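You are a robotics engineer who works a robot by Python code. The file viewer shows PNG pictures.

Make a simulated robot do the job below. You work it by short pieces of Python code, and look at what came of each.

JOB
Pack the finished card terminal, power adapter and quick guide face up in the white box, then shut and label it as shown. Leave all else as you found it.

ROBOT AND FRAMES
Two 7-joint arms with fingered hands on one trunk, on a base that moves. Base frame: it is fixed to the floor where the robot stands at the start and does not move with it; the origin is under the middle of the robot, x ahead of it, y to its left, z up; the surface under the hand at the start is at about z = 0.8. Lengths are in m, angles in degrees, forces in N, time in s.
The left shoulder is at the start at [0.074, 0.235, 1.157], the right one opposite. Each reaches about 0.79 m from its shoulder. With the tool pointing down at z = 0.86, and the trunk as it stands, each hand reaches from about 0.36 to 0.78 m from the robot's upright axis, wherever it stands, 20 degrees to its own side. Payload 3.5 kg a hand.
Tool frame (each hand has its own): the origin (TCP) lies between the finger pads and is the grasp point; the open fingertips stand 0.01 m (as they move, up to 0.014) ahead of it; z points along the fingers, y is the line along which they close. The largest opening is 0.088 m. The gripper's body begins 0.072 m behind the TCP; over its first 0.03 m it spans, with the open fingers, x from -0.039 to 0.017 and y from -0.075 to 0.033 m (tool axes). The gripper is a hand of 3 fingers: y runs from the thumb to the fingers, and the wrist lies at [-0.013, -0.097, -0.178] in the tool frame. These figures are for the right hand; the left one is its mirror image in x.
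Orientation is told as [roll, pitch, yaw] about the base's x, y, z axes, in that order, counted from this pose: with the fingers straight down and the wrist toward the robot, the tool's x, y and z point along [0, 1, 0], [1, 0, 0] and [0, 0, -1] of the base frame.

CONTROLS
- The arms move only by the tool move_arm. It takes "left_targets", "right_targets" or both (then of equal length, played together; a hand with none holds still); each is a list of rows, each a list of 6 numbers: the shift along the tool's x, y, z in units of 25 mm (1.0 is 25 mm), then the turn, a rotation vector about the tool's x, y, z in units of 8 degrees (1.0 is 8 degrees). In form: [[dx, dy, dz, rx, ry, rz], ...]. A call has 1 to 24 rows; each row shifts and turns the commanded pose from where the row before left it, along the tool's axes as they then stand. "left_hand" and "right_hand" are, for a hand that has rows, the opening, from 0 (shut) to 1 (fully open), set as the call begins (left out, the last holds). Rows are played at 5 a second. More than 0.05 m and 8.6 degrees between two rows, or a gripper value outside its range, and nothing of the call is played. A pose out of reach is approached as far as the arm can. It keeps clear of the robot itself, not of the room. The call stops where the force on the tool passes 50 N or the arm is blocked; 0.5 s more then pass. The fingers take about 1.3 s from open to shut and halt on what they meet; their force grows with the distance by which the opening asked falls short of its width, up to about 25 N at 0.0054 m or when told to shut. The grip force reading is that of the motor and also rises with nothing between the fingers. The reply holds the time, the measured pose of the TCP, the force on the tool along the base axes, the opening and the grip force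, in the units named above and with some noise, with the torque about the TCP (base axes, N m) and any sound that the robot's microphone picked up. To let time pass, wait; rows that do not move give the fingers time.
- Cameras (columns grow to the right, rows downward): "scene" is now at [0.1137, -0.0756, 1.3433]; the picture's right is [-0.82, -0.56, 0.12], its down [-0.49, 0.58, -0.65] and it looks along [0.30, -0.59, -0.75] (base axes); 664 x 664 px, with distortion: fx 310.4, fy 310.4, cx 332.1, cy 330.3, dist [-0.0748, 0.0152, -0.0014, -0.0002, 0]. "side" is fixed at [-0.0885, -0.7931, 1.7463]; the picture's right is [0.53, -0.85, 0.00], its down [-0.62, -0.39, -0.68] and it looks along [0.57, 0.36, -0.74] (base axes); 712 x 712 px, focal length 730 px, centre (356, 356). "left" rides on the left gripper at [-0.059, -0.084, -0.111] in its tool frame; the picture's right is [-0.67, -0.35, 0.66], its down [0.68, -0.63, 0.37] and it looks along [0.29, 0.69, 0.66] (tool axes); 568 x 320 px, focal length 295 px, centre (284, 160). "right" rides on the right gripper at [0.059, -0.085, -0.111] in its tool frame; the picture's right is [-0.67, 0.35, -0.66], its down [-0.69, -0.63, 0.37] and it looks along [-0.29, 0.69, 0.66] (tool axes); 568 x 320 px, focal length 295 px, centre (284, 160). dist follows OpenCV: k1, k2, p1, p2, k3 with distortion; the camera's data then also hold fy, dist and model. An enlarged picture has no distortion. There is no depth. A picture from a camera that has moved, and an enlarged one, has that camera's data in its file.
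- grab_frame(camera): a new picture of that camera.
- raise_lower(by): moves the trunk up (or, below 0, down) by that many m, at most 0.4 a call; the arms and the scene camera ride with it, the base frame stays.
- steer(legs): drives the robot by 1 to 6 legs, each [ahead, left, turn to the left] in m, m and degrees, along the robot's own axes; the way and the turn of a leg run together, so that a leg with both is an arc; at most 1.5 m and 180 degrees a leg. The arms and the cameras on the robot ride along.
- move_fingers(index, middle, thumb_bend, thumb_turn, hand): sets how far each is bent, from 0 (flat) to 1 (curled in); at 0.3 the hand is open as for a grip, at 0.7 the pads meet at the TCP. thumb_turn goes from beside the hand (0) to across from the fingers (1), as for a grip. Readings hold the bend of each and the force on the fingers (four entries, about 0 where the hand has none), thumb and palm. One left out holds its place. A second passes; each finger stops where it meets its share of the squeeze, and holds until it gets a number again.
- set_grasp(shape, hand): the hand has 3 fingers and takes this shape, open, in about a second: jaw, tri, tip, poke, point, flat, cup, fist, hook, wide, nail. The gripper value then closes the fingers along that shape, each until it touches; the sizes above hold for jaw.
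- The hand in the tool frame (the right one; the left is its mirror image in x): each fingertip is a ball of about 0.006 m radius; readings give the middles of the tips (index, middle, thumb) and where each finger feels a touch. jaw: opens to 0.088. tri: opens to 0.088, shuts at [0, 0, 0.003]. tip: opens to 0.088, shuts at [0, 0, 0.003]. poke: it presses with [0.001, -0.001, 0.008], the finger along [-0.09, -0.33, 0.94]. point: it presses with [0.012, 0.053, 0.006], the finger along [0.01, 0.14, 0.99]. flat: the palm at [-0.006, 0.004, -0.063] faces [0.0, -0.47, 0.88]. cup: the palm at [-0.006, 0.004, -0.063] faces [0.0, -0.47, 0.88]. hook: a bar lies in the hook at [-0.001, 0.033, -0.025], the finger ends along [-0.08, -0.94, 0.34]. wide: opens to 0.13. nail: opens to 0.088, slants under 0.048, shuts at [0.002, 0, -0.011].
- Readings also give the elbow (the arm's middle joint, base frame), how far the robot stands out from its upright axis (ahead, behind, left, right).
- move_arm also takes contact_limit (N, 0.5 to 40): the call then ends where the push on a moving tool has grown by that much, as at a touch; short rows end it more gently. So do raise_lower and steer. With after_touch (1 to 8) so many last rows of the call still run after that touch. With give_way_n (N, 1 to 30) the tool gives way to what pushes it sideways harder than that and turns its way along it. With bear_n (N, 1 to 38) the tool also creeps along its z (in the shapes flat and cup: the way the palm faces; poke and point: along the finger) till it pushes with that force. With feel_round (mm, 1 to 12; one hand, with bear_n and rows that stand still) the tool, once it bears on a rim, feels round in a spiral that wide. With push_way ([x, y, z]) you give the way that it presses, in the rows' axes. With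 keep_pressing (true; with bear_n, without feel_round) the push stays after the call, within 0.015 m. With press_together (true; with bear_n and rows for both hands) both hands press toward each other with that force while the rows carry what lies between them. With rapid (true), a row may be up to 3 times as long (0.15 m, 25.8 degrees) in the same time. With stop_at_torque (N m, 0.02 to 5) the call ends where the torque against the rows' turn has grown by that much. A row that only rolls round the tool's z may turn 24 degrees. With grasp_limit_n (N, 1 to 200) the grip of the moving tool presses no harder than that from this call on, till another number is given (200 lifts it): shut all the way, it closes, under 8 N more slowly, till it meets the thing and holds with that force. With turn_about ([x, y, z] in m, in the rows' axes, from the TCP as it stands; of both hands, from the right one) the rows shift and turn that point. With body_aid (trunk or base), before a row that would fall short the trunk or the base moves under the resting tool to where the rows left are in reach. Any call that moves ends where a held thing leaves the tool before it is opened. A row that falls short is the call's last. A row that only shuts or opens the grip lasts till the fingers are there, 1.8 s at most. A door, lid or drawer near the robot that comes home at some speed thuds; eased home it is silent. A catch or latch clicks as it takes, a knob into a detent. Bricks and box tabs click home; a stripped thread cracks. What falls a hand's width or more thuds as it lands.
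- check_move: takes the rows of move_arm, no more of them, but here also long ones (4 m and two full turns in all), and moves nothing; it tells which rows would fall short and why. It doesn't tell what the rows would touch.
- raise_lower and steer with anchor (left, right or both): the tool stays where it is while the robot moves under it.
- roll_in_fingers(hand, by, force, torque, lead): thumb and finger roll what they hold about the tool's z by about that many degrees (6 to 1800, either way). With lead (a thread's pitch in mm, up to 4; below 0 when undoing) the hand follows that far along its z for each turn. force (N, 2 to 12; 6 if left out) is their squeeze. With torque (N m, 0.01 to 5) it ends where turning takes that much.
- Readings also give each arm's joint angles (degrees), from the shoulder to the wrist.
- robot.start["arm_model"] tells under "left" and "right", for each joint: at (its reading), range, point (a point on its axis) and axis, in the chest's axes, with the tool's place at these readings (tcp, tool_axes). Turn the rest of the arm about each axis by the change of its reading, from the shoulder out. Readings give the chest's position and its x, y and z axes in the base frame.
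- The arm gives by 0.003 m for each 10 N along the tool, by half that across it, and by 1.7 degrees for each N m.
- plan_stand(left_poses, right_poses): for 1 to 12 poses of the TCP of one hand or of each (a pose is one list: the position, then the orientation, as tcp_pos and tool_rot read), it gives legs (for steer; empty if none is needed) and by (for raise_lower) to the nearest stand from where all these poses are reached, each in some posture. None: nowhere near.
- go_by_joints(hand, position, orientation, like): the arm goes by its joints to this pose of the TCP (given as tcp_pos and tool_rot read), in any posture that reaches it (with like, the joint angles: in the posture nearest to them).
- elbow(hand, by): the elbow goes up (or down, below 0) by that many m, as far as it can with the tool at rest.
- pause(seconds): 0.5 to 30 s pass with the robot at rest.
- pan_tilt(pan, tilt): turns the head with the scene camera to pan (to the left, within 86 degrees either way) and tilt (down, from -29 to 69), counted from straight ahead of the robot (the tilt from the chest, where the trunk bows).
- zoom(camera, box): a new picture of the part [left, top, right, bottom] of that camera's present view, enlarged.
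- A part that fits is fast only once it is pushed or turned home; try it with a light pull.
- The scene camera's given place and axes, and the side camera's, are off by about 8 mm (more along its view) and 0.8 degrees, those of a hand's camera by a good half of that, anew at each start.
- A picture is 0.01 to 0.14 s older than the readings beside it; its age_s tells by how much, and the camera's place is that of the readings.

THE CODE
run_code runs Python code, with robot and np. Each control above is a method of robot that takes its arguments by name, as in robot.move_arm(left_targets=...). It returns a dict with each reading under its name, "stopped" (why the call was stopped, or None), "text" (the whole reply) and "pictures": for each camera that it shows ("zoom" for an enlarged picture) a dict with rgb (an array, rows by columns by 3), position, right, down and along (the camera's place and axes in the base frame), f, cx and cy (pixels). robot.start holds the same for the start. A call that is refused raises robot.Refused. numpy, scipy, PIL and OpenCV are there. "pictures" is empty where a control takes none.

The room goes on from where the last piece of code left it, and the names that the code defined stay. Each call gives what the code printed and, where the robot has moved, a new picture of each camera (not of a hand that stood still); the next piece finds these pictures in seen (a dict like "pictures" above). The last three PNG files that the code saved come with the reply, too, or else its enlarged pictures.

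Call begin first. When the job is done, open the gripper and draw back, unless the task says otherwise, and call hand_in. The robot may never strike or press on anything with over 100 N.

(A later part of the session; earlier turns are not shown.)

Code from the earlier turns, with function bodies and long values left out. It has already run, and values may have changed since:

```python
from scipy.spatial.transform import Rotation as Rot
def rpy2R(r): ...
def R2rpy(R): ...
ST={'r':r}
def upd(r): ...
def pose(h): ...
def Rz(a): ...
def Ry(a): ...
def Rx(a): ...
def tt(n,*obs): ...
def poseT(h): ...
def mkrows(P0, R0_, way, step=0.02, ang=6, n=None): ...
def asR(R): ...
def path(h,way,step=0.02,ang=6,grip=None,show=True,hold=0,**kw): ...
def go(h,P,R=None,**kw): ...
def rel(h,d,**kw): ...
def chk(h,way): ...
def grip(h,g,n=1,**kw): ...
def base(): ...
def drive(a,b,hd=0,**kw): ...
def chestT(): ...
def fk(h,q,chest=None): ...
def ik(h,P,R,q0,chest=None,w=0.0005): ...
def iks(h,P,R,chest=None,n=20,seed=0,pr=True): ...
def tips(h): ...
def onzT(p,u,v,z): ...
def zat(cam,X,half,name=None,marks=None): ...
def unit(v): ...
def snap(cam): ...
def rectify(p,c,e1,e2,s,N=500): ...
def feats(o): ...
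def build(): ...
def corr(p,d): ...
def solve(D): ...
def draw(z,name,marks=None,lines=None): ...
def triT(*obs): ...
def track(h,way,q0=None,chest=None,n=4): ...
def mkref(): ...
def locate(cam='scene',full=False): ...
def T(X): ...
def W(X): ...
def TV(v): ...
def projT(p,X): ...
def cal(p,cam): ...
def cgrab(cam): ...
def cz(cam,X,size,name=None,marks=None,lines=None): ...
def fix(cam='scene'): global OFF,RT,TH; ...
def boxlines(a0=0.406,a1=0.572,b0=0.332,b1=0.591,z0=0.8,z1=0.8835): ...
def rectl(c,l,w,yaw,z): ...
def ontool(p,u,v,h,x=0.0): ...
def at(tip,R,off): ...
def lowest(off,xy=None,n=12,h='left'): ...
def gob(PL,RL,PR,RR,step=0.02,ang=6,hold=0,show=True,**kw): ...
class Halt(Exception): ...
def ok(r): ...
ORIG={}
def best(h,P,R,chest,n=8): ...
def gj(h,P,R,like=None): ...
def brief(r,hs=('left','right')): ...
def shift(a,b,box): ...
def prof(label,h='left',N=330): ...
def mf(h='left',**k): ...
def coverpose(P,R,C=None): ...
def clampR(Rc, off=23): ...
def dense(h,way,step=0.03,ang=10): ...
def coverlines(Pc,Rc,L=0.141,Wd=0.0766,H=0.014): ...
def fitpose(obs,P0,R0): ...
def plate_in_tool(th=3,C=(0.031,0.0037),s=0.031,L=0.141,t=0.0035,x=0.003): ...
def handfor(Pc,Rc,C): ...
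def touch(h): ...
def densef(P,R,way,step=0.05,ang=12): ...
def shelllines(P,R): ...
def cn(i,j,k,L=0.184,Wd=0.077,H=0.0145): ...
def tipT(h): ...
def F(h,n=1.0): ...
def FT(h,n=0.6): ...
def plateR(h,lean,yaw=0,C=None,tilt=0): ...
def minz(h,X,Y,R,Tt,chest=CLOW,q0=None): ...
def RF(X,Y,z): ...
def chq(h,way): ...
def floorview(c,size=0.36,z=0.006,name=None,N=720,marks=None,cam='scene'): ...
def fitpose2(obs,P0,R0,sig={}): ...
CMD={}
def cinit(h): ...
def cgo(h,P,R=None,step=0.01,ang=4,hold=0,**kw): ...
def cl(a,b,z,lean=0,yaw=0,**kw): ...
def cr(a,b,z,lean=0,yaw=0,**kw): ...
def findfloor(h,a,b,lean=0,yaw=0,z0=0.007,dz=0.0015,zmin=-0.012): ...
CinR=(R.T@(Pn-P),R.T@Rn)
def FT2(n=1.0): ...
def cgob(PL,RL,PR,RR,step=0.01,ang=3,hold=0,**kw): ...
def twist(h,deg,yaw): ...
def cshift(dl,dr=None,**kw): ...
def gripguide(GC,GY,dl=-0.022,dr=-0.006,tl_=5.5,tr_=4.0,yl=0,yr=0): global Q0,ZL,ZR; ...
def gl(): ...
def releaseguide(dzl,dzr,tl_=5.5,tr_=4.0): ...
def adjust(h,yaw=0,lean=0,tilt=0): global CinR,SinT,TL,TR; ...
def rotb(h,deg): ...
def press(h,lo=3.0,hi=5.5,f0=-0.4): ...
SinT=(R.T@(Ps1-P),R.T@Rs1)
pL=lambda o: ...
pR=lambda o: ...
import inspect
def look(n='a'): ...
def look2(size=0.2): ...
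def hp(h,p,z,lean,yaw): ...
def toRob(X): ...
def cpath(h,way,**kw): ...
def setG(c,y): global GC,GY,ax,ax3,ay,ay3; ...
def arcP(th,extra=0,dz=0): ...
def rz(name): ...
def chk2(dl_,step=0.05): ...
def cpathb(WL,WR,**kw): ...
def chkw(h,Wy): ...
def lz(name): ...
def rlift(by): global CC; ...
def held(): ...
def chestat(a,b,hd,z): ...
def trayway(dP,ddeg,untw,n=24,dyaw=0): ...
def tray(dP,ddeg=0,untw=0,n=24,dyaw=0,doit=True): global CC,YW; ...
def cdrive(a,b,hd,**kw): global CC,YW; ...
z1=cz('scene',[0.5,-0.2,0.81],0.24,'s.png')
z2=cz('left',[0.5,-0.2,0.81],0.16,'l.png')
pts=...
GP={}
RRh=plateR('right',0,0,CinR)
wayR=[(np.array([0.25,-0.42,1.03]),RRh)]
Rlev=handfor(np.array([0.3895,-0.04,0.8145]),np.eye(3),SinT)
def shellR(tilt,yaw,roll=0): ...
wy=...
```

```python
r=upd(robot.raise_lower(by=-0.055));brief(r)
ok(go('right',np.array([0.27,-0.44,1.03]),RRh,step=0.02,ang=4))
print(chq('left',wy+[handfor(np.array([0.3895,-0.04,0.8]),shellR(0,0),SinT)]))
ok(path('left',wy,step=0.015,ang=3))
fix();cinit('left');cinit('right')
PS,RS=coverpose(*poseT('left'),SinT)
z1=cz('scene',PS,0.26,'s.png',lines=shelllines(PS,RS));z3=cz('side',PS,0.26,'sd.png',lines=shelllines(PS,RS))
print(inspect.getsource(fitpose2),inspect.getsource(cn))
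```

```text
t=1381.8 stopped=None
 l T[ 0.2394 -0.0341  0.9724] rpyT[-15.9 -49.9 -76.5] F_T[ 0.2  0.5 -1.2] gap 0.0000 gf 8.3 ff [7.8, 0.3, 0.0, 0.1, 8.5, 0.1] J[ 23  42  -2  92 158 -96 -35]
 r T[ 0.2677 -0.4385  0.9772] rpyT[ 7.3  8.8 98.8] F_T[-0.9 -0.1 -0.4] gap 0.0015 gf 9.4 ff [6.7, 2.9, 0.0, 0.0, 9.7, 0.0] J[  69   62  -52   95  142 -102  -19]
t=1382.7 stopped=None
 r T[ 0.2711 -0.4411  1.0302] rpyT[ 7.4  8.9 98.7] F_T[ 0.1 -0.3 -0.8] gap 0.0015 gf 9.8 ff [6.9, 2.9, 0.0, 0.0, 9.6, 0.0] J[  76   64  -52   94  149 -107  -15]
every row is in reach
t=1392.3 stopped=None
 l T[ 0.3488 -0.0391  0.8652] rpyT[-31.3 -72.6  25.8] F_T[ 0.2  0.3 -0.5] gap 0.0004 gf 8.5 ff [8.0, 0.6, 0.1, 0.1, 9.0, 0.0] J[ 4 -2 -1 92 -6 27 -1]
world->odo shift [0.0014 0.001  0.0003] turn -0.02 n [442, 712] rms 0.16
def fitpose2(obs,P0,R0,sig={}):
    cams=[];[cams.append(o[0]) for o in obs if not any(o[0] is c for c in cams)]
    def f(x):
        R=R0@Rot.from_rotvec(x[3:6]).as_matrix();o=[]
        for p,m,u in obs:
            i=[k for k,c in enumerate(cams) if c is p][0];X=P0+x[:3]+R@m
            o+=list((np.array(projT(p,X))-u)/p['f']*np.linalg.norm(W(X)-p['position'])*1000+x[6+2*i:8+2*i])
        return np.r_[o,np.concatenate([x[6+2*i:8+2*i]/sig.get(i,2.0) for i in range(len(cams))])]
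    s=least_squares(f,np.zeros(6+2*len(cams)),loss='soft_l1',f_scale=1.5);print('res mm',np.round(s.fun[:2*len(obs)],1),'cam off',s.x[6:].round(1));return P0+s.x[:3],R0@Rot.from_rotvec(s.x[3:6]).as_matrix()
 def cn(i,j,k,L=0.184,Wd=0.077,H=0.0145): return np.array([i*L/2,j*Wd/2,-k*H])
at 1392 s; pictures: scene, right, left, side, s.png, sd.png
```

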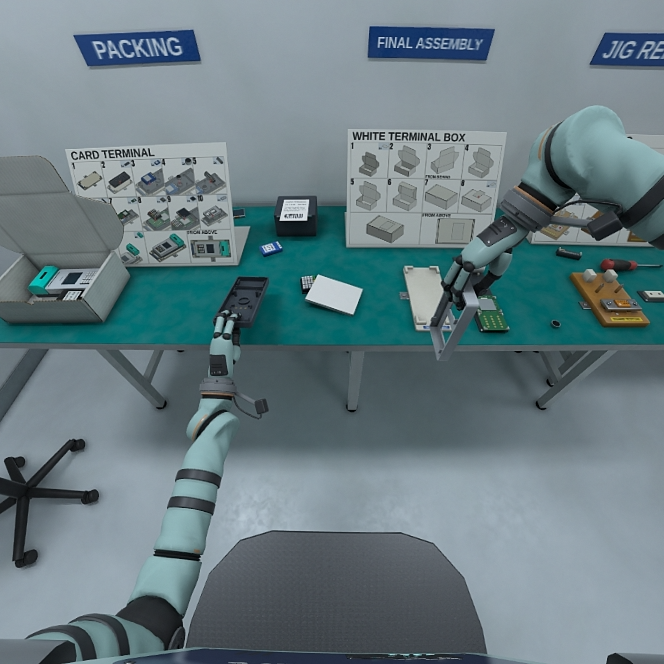

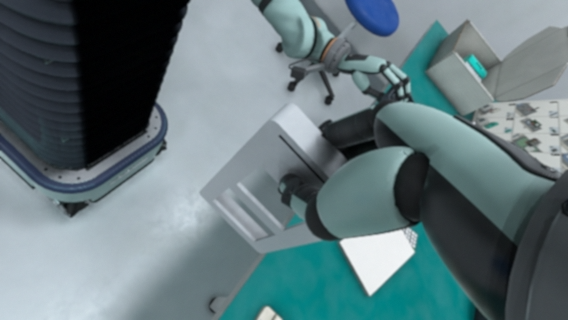

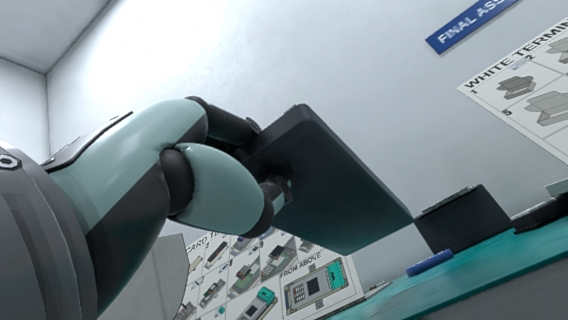

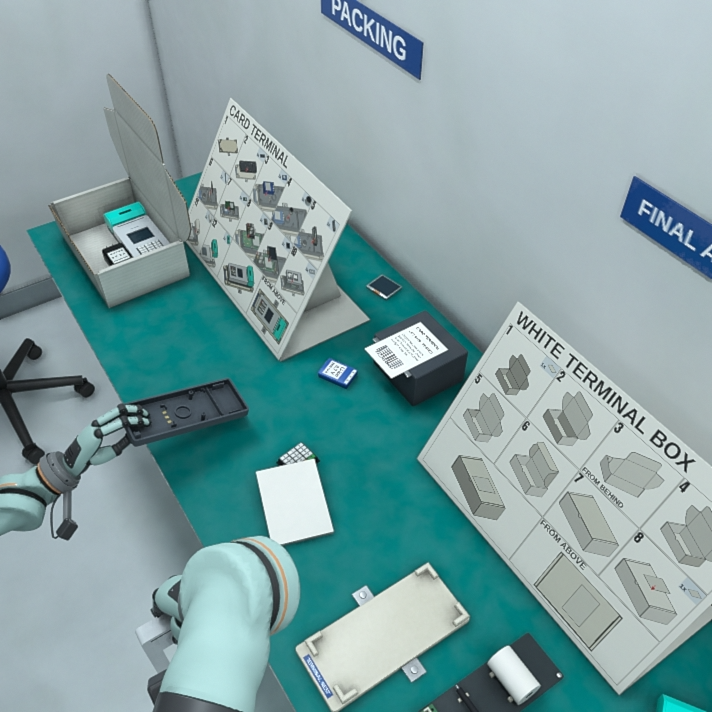

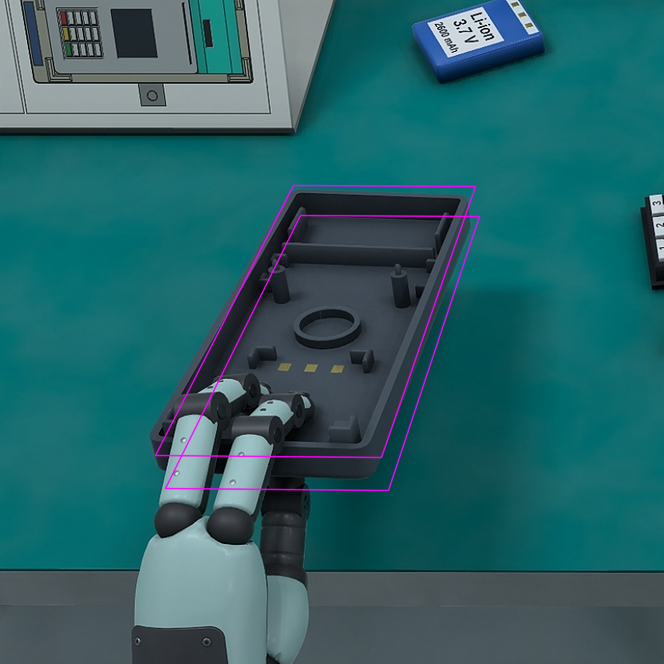

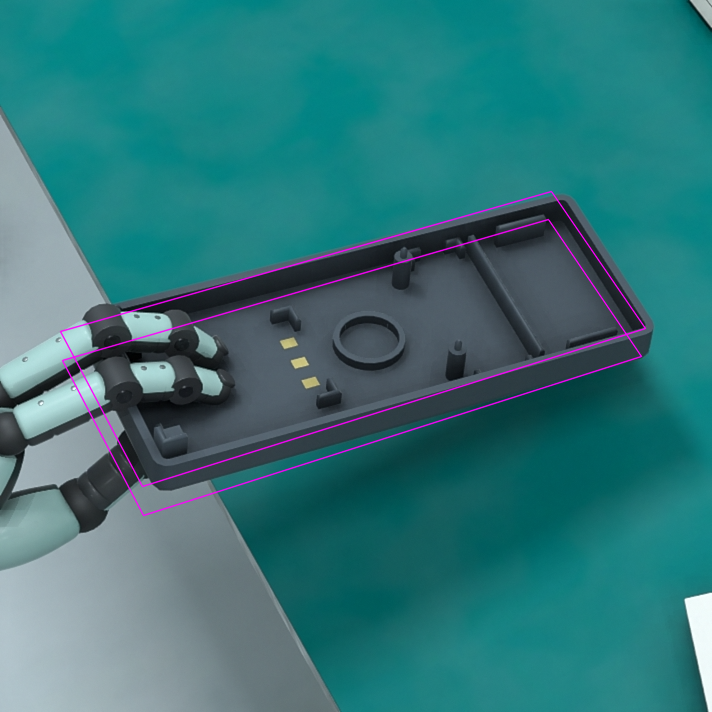

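```python
obs=[(z1,cn(1,-1,1),(294,191)),(z1,cn(1,1,1),(467,197)),(z1,cn(-1,1,1),(378,459)),(z1,cn(-1,-1,1),(147,441)),
     (z3,cn(1,-1,1),(567,192)),(z3,cn(1,1,1),(657,330)),(z3,cn(-1,1,1),(153,480))]
PS,RS=fitpose2(obs,PS,RS);P,R=poseT('left');SinT=(R.T@(PS-P),R.T@RS);TL=SinT[0]+SinT[1]@cn(1,0,1)
print(PS,np.degrees(Rot.from_matrix(RS@np.diag([1.,-1,-1])).as_rotvec()))
P,R=handfor(np.array([0.394,-0.04,0.815]),shellR(1,0),SinT);print(P,R2rpy(R),tips('left'))
print('thumb tip a',(P+R@np.array(ST['r']['left_fingertips'][2]))) 
ok(cgo('left',P,R,step=0.006,ang=2))
PS,RS=coverpose(*poseT('left'),SinT)
z1=cz('scene',PS,0.26,'s.png',lines=shelllines(PS,RS));z3=cz('side',PS,0.26,'sd.png',lines=shelllines(PS,RS))
```

```text
res mm [-0.8 -1.   2.4  0.3 -1.6 -0.9  0.7  1.7 -0.9 -0.5 -0.5  1.3  1.5 -0.5] cam off [-0.4  0.7  0.7 -0.4]
[ 0.4133 -0.037   0.8667] [ 2.3057 13.2147 -0.7793]
[ 0.3298 -0.0441  0.7997] [-76.6162 -79.5333  70.8098] [[ 0.3556 -0.0413  0.8892]
 [ 0.3597 -0.0276  0.8892]
 [ 0.3429 -0.0389  0.8812]]
thumb tip a [ 0.3222 -0.0427  0.8143]
at 1395 s; pictures: scene, left, side, s.png, sd.png
```

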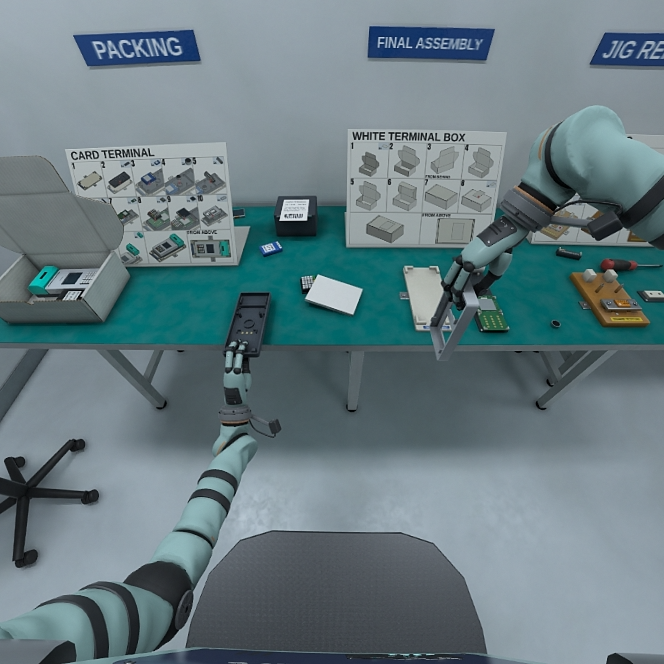

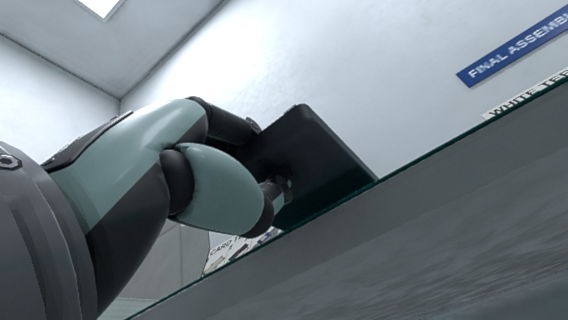

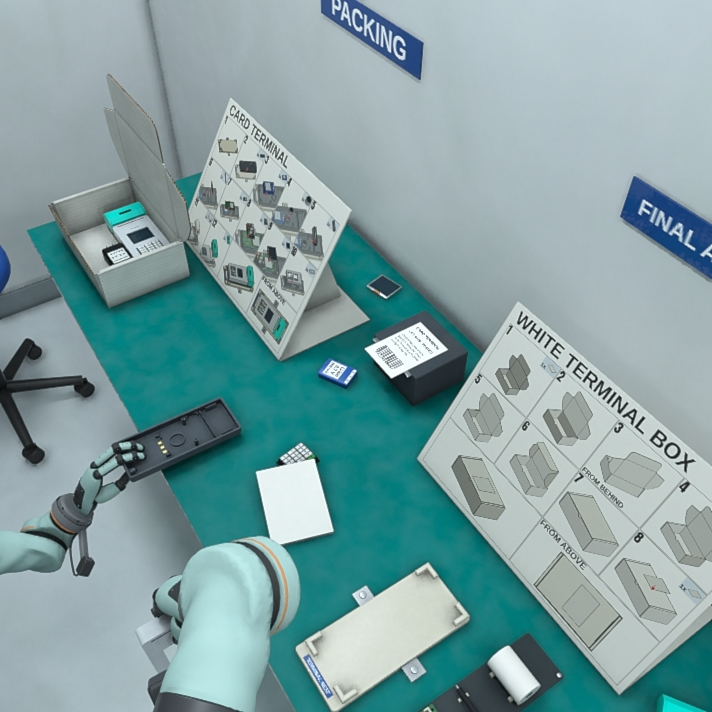

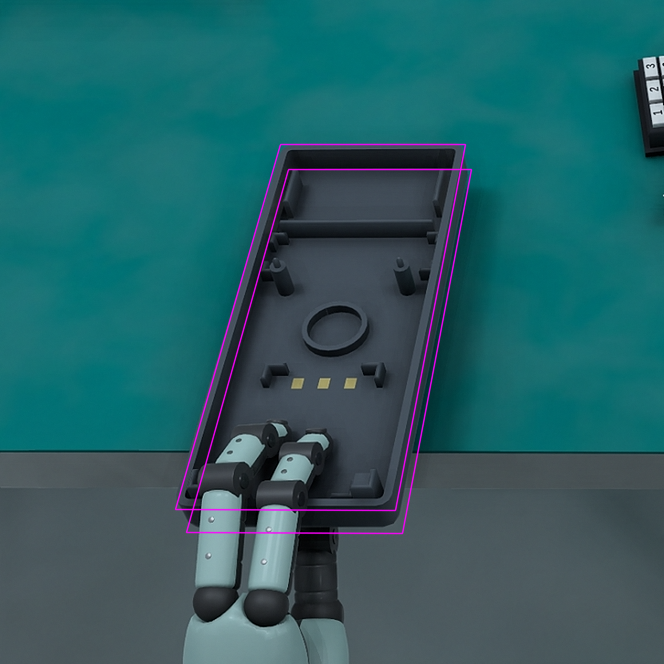

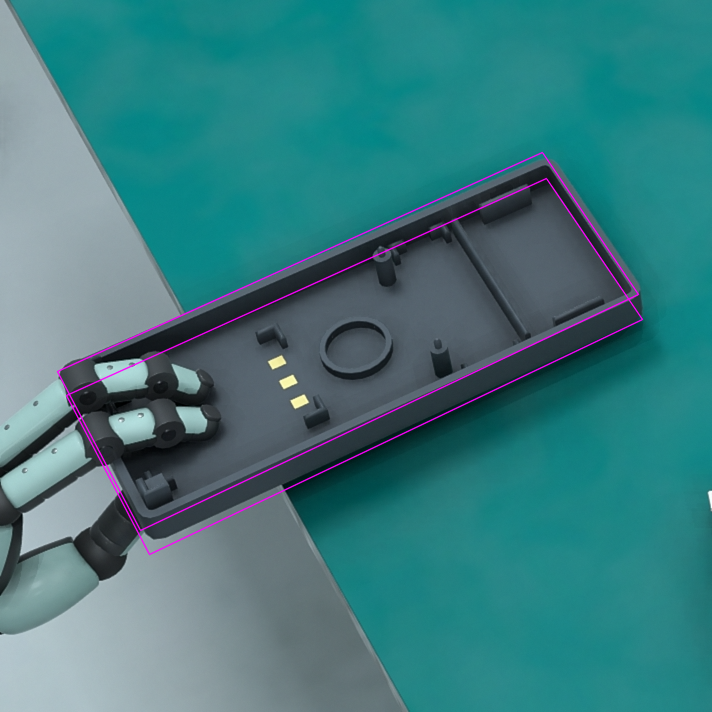

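```python
f0=FT('left',1.0)[0]
ok(cgo('left',CMD['left'][0]+[0,0,-0.008],step=0.003))
for i in range(10):
    f,tq,ff=FT('left',0.6);print(round(coverpose(*poseT('left'),SinT)[0][2],4),(f-f0).round(1),tq.round(2),ff)
    if f[2]-f0[2]>1.8: break
    ok(cgo('left',CMD['left'][0]+[0,0,-0.0015]))
z1=cz('scene',PS,0.26,'s.png');z3=cz('side',PS,0.26,'sd.png')
```

```text
0.8053 [0.7 0.1 0.2] [0.01 0.07 0.02] [8.2, 0.7, 0.0, 0.0, 9.0, 0.1]
0.8044 [0.6 0.7 0. ] [ 0.    0.04 -0.02] [8.1, 0.6, 0.0, 0.0, 9.1, 0.0]
0.8024 [ 0.5  0.9 -1.1] [0.   0.02 0.02] [8.1, 0.6, 0.0, 0.0, 9.1, 0.0]
0.8021 [1.  0.6 0.1] [0.01 0.04 0.02] [8.0, 0.7, 0.1, 0.0, 9.2, 0.0]
0.7997 [ 1.   0.6 -0.2] [-0.01 -0.    0.01] [7.8, 0.8, 0.0, 0.1, 8.9, 0.0]
0.7985 [0.6 0.2 0.1] [ 0.01 -0.02  0.01] [7.8, 1.0, 0.1, 0.0, 8.9, 0.1]
0.7989 [1.3 1.9 0.4] [ 0.04 -0.02  0.  ] [8.3, 1.6, 0.0, 0.0, 9.1, 0.0]
0.7974 [1.  1.9 2.5] [ 0.07 -0.02 -0.02] [8.2, 2.6, 0.0, 0.0, 9.1, 0.0]
at 1405 s; pictures: scene, left, side, s.png, sd.png
```

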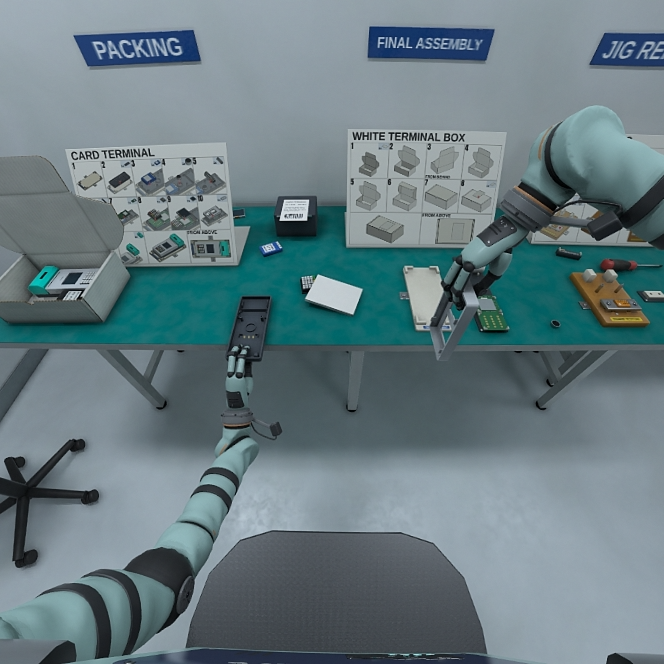

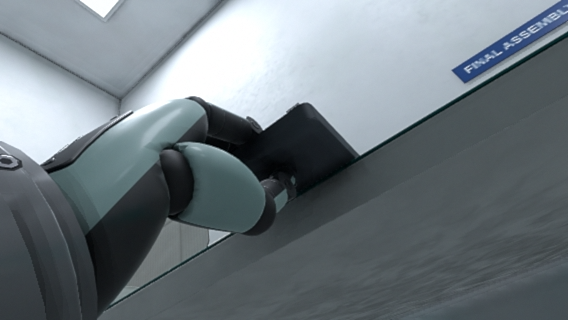

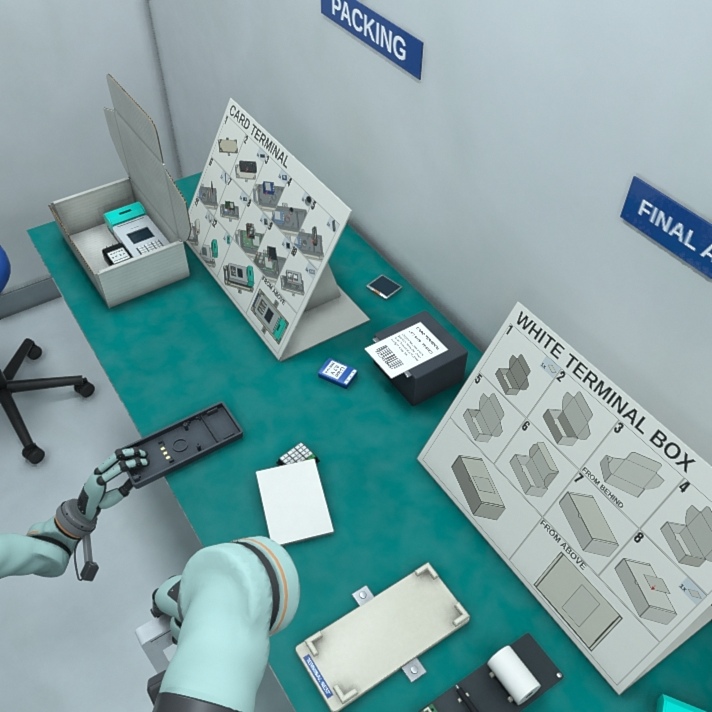

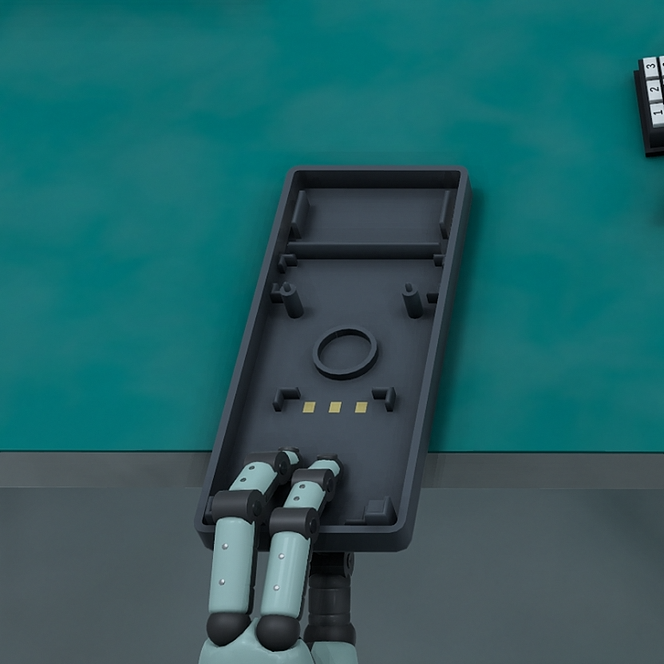

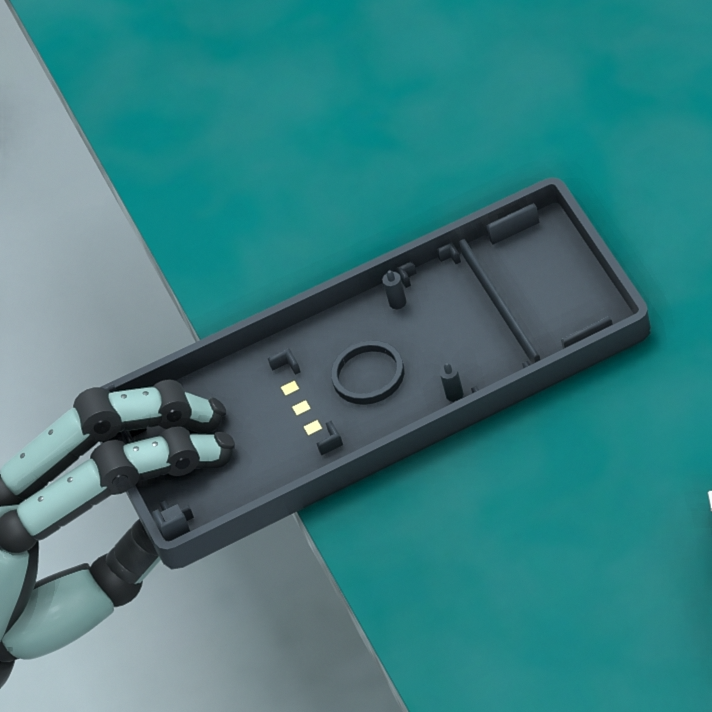

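```python
ok(cgo('left',CMD['left'][0]+[0,0,0.001]))
mf('left',index=0.48,middle=0.46,thumb_bend=0.78);print(tips('left'))
mf('left',index=0.28,middle=0.28,thumb_bend=0.7);print(tips('left'))
z3=cz('side',PS,0.26,'sd.png')
```

```text
[[ 0.3352 -0.042   0.8141]
 [ 0.3374 -0.0286  0.8112]
 [ 0.328  -0.0441  0.7877]]
[[ 0.3345 -0.0391  0.8337]
 [ 0.338  -0.0258  0.8322]
 [ 0.3333 -0.045   0.7754]]
at 1410 s; pictures: scene, left, side, sd.png
```

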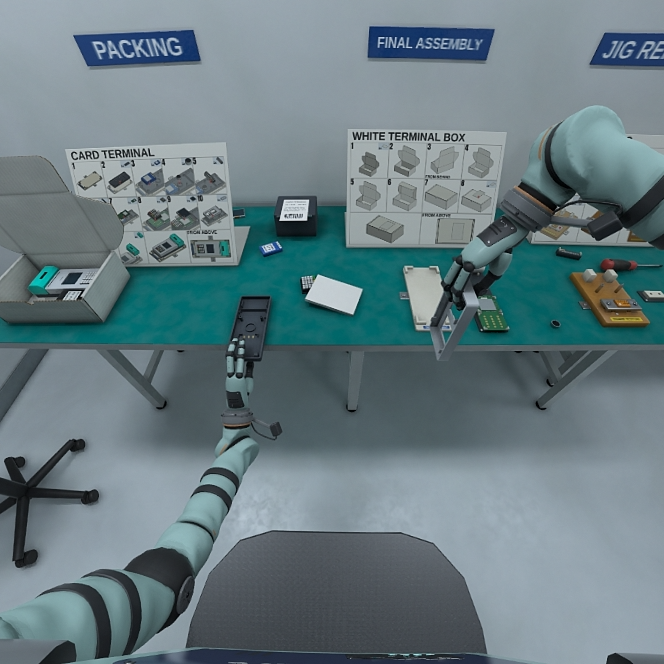

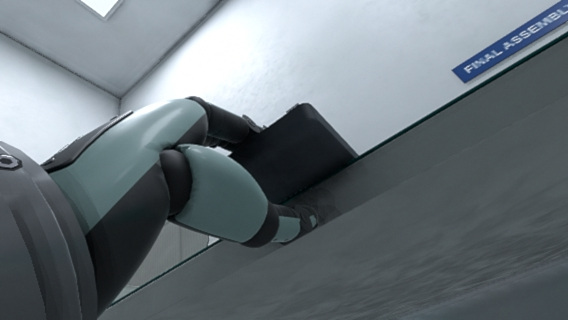

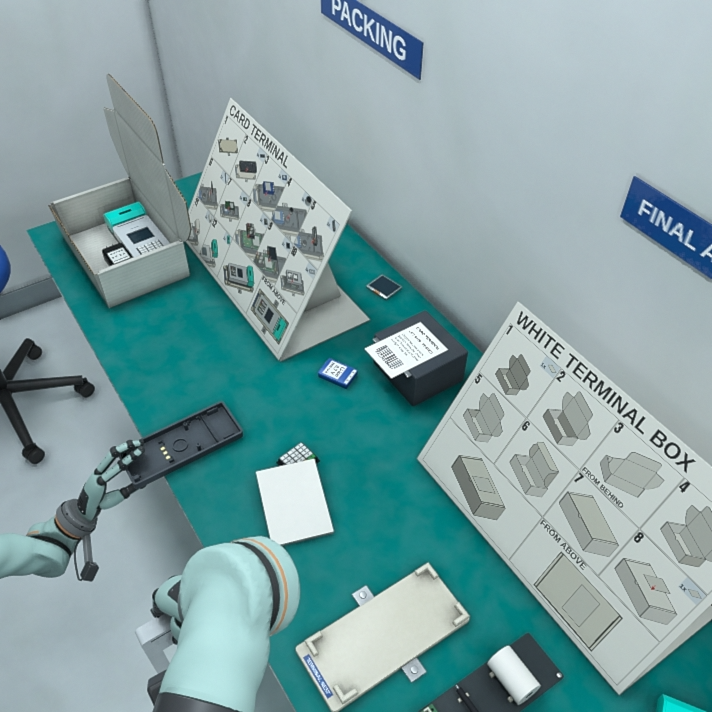

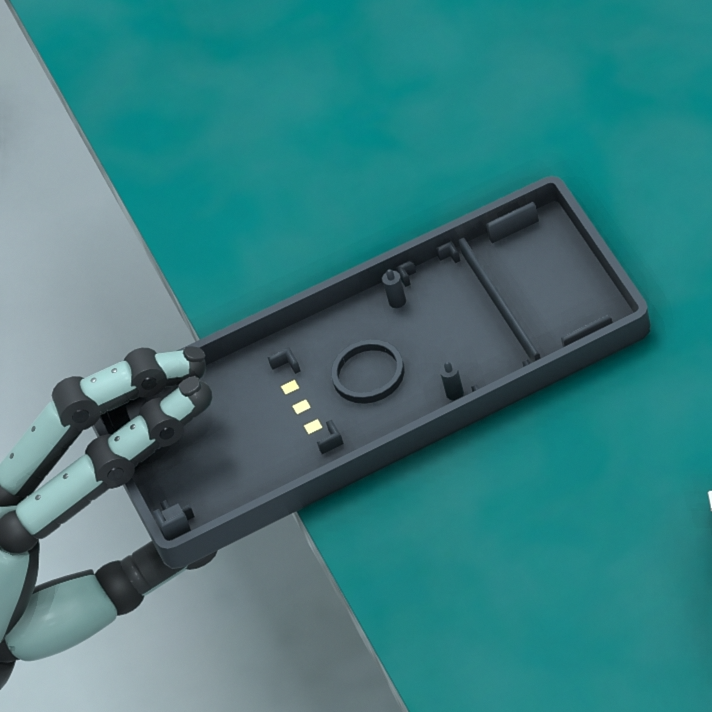

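```python
ok(cgo('left',CMD['left'][0]+[-0.075,0,0.004],step=0.008))
wy=[(np.array([0.25,-0.04,0.88]),[0,-70,0]),(np.array([0.33,-0.04,0.97]),[0,-35,-20]),(np.array([0.39,-0.044,0.93]),[0,0,-90])]
print(chq('left',wy))
z1=cz('scene',PS,0.26,'s.png');z3=cz('side',PS,0.26,'sd.png')
ok(path('left',wy,step=0.025,ang=6))
upd(robot.set_grasp(shape='wide',hand='left'));brief(ST['r'])
print(ORIG['shell'].keys() if isinstance(ORIG['shell'],dict) else type(ORIG['shell']))
```

```text
every row is in reach
t=1417.8 stopped=None
 l T[ 0.3903 -0.0437  0.9308] rpyT[ -0.1   0.1 -90.4] F_T[ 0.3  0.  -0.7] gap 0.0440 gf 0.0 ff [0.1, 0.0, 0.0, 0.0, 0.1, 0.1] J[  62   37  -24   61  122 -112  -31]
t=1418.7 stopped=None
 l T[ 0.3906 -0.0437  0.9307] rpyT[ -0.    0.1 -90. ] F_T[ 0.4  0.3 -0.1] gap 0.1280 gf 0.0 ff [0.0, 0.0, 0.1, 0.1, 0.0, 0.1] J[  62   37  -24   61  122 -112  -31]
 r T[ 0.2694 -0.4418  1.0286] rpyT[ 7.5  8.9 98.3] F_T[ 1.  -0.2  0.2] gap 0.0015 gf 9.9 ff [6.8, 2.9, 0.1, 0.1, 9.6, 0.1] J[  76   64  -52   94  149 -107  -14]
dict_keys(['position', 'right', 'down', 'along', 'f', 'cx', 'cy', 'age_s', 'rgb', 'RT', 'OFF'])
at 1419 s; pictures: scene, left, side, s.png, sd.png
```

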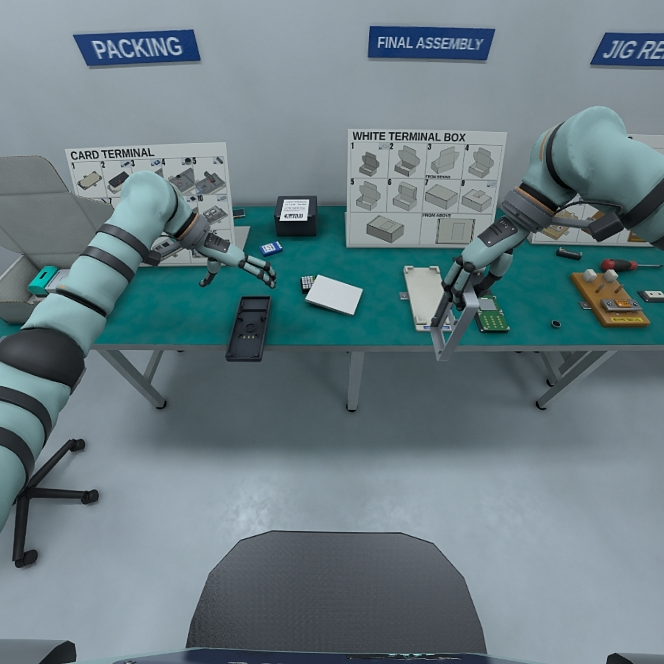

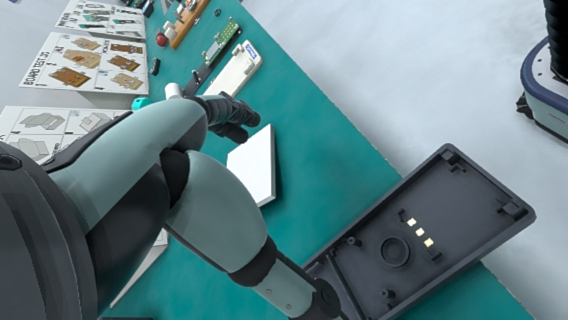

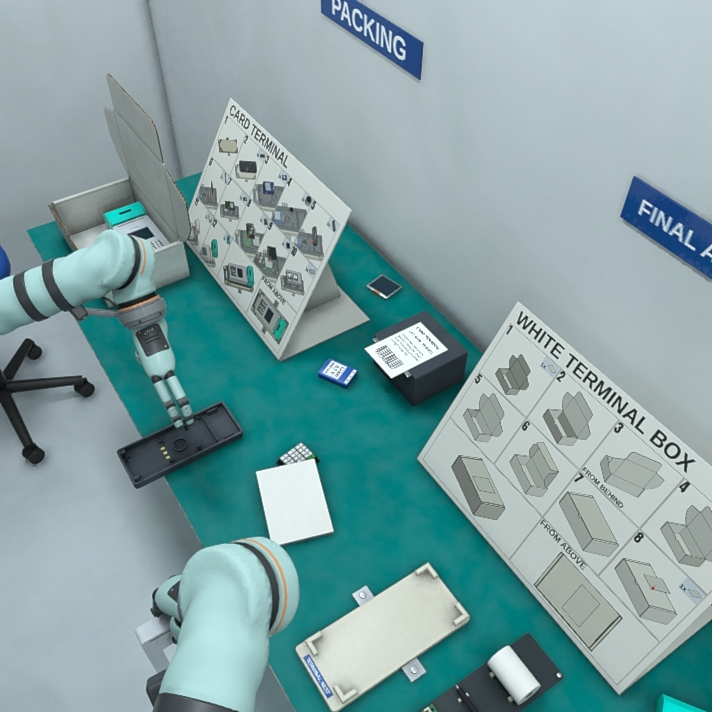

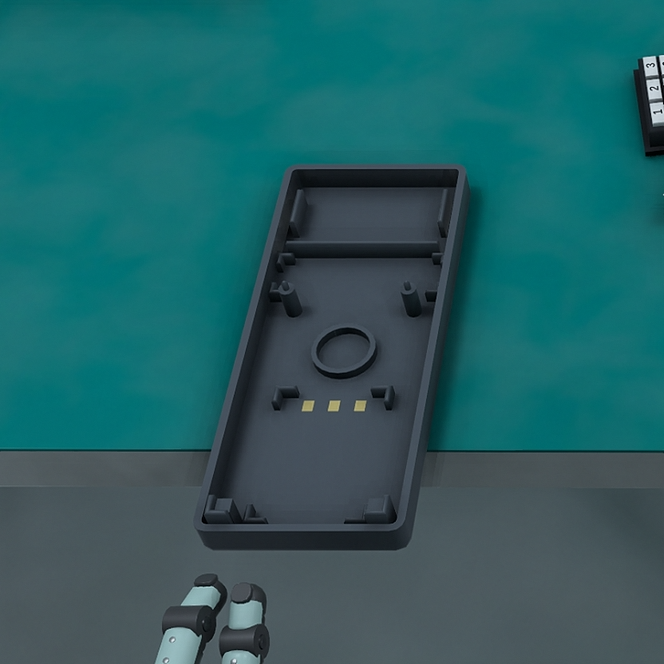

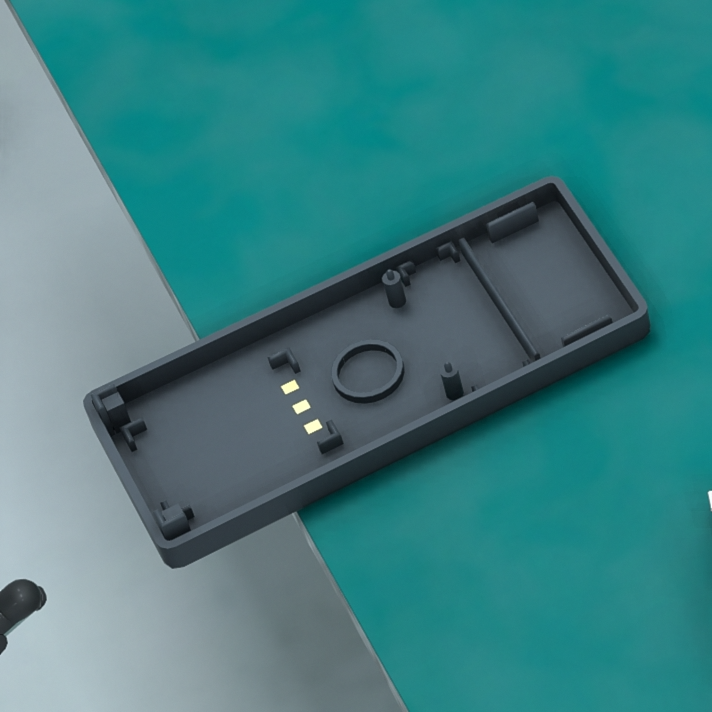

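```python
cs=np.array([onzT(z1,*u,0.8145) for u in [(287,163),(468,164),(408,531),(192,530)]]);cs3=np.array([onzT(z3,*u,0.8145) for u in [(559,173),(653,311),(163,553),(80,396)]])
print(cs,cs3,cs.mean(0),cs3.mean(0))
SC=(cs.mean(0)+cs3.mean(0))/2;d=(cs[0]+cs[1]-cs[2]-cs[3])+(cs3[0]+cs3[1]-cs3[2]-cs3[3]);SY=np.degrees(np.arctan2(d[1],d[0]));print(SC,SY)
ok(go('left',[SC[0],SC[1],0.86],[0,0,-90+SY],step=0.015,grip=0.8))
print(tips('left'))
ok(go('left',[SC[0],SC[1],0.8125],[0,0,-90+SY],step=0.005,contact_limit=6))
print(tips('left'))
cz('scene',SC,0.24,'s.png');cz('side',SC,0.24,'sd.png');0
```

```text
[[ 0.4881 -0.0002  0.8145]
 [ 0.4884 -0.0766  0.8145]
 [ 0.3041 -0.0807  0.8145]
 [ 0.3035 -0.0035  0.8145]] [[ 0.4904 -0.0018  0.8145]
 [ 0.4911 -0.0773  0.8145]
 [ 0.3065 -0.0797  0.8145]
 [ 0.3056 -0.0034  0.8145]] [ 0.396  -0.0402  0.8145] [ 0.3984 -0.0405  0.8145]
[ 0.3972 -0.0404  0.8145] 0.88604696980457
t=1420.3 stopped=None
 l T[ 0.3969 -0.0416  0.8577] rpyT[ -0.2  -0.1 -89.7] F_T[-0.6  1.  -0.5] gap 0.1022 gf 0.1 ff [0.0, 0.0, 0.1, 0.0, 0.0, 0.0] J[  59   32  -23   52  114 -105  -43]
[[ 0.3917 -0.0986  0.86  ]
 [ 0.4065 -0.0993  0.8583]
 [ 0.3968  0.0154  0.8604]]
t=1422.9 stopped=None
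 l T[ 0.3969 -0.0411  0.8132] rpyT[  0.1  -0.1 -88.7] F_T[-0.  -0.1  0.4] gap 0.1034 gf 0.1 ff [0.1, 0.1, 0.0, 0.0, 0.1, 0.0] J[ 58  29 -23  45 109 -99 -51]
[[ 0.3937 -0.0992  0.8147]
 [ 0.4076 -0.0987  0.8138]
 [ 0.3964  0.0166  0.8158]]
at 1423 s; pictures: scene, left, side, s.png, sd.png
```

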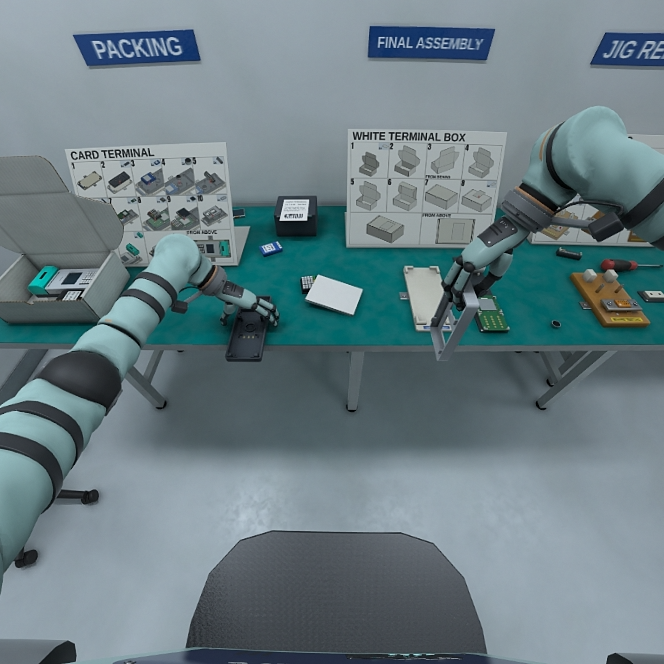

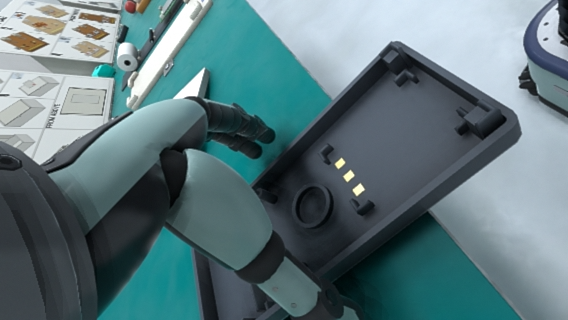

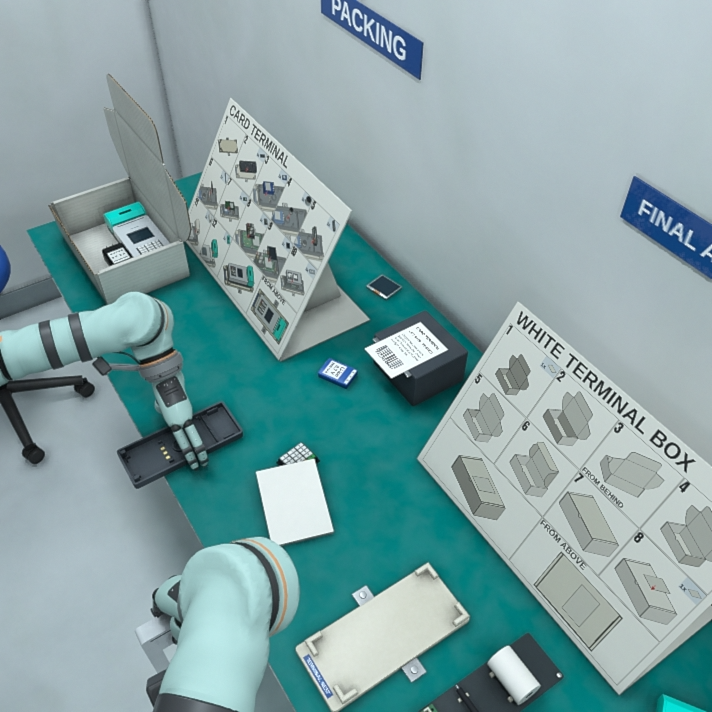

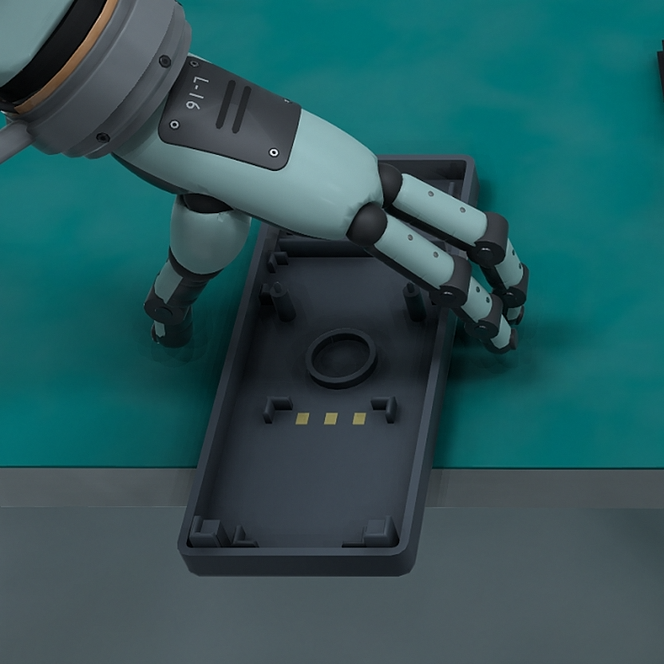

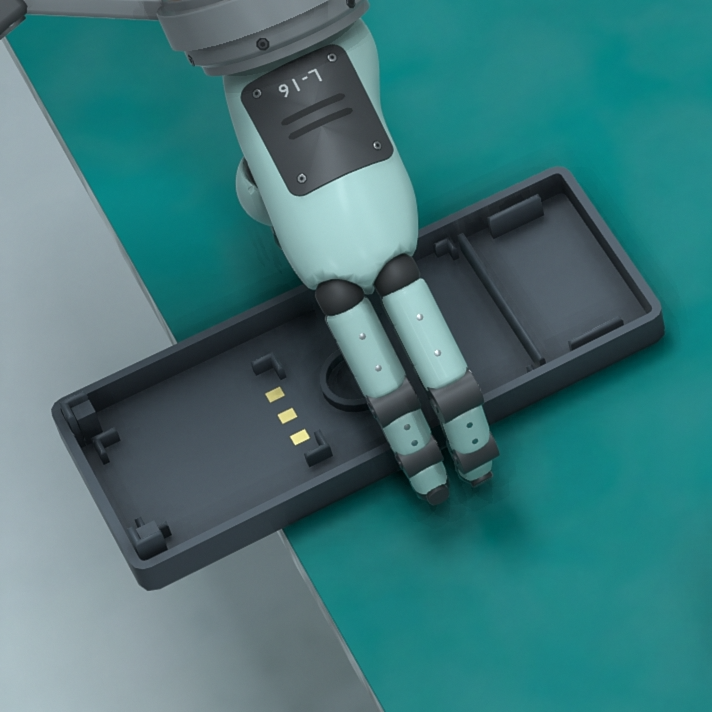

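```python
cinit('left');ok(cgo('left',np.array([SC[0],SC[1],0.8108])))
grip('left',0.0,n=2,grasp_limit_n=10);print(tips('left'))
ok(cgo('left',CMD['left'][0]+[0,0,0.015],step=0.004));brief(ST['r'],('left',))
cz('side',SC,0.24,'sd.png');0
```

```text
t=1425.5 stopped=None
 l T[ 0.3978 -0.0392  0.8106] rpyT[  0.1  -0.1 -88.7] F_T[ 0.5 -0.2  1.2] gap 0.0755 gf 10.3 ff [3.8, 2.2, 0.1, 0.0, 6.6, 0.0] J[ 58  29 -23  45 109 -99 -52]
[[ 0.3935 -0.083   0.8061]
 [ 0.408  -0.0798  0.8079]
 [ 0.3971  0.0053  0.8075]]
t=1426.8 stopped=None
 l T[ 0.3968 -0.0408  0.8258] rpyT[  0.2   0.  -88.7] F_T[-0.4 -0.2 -0.4] gap 0.0762 gf 10.5 ff [6.6, 3.4, 0.0, 0.0, 10.4, 0.0] J[  58   30  -23   48  110 -101  -48]
at 1427 s; pictures: scene, left, side, sd.png
```

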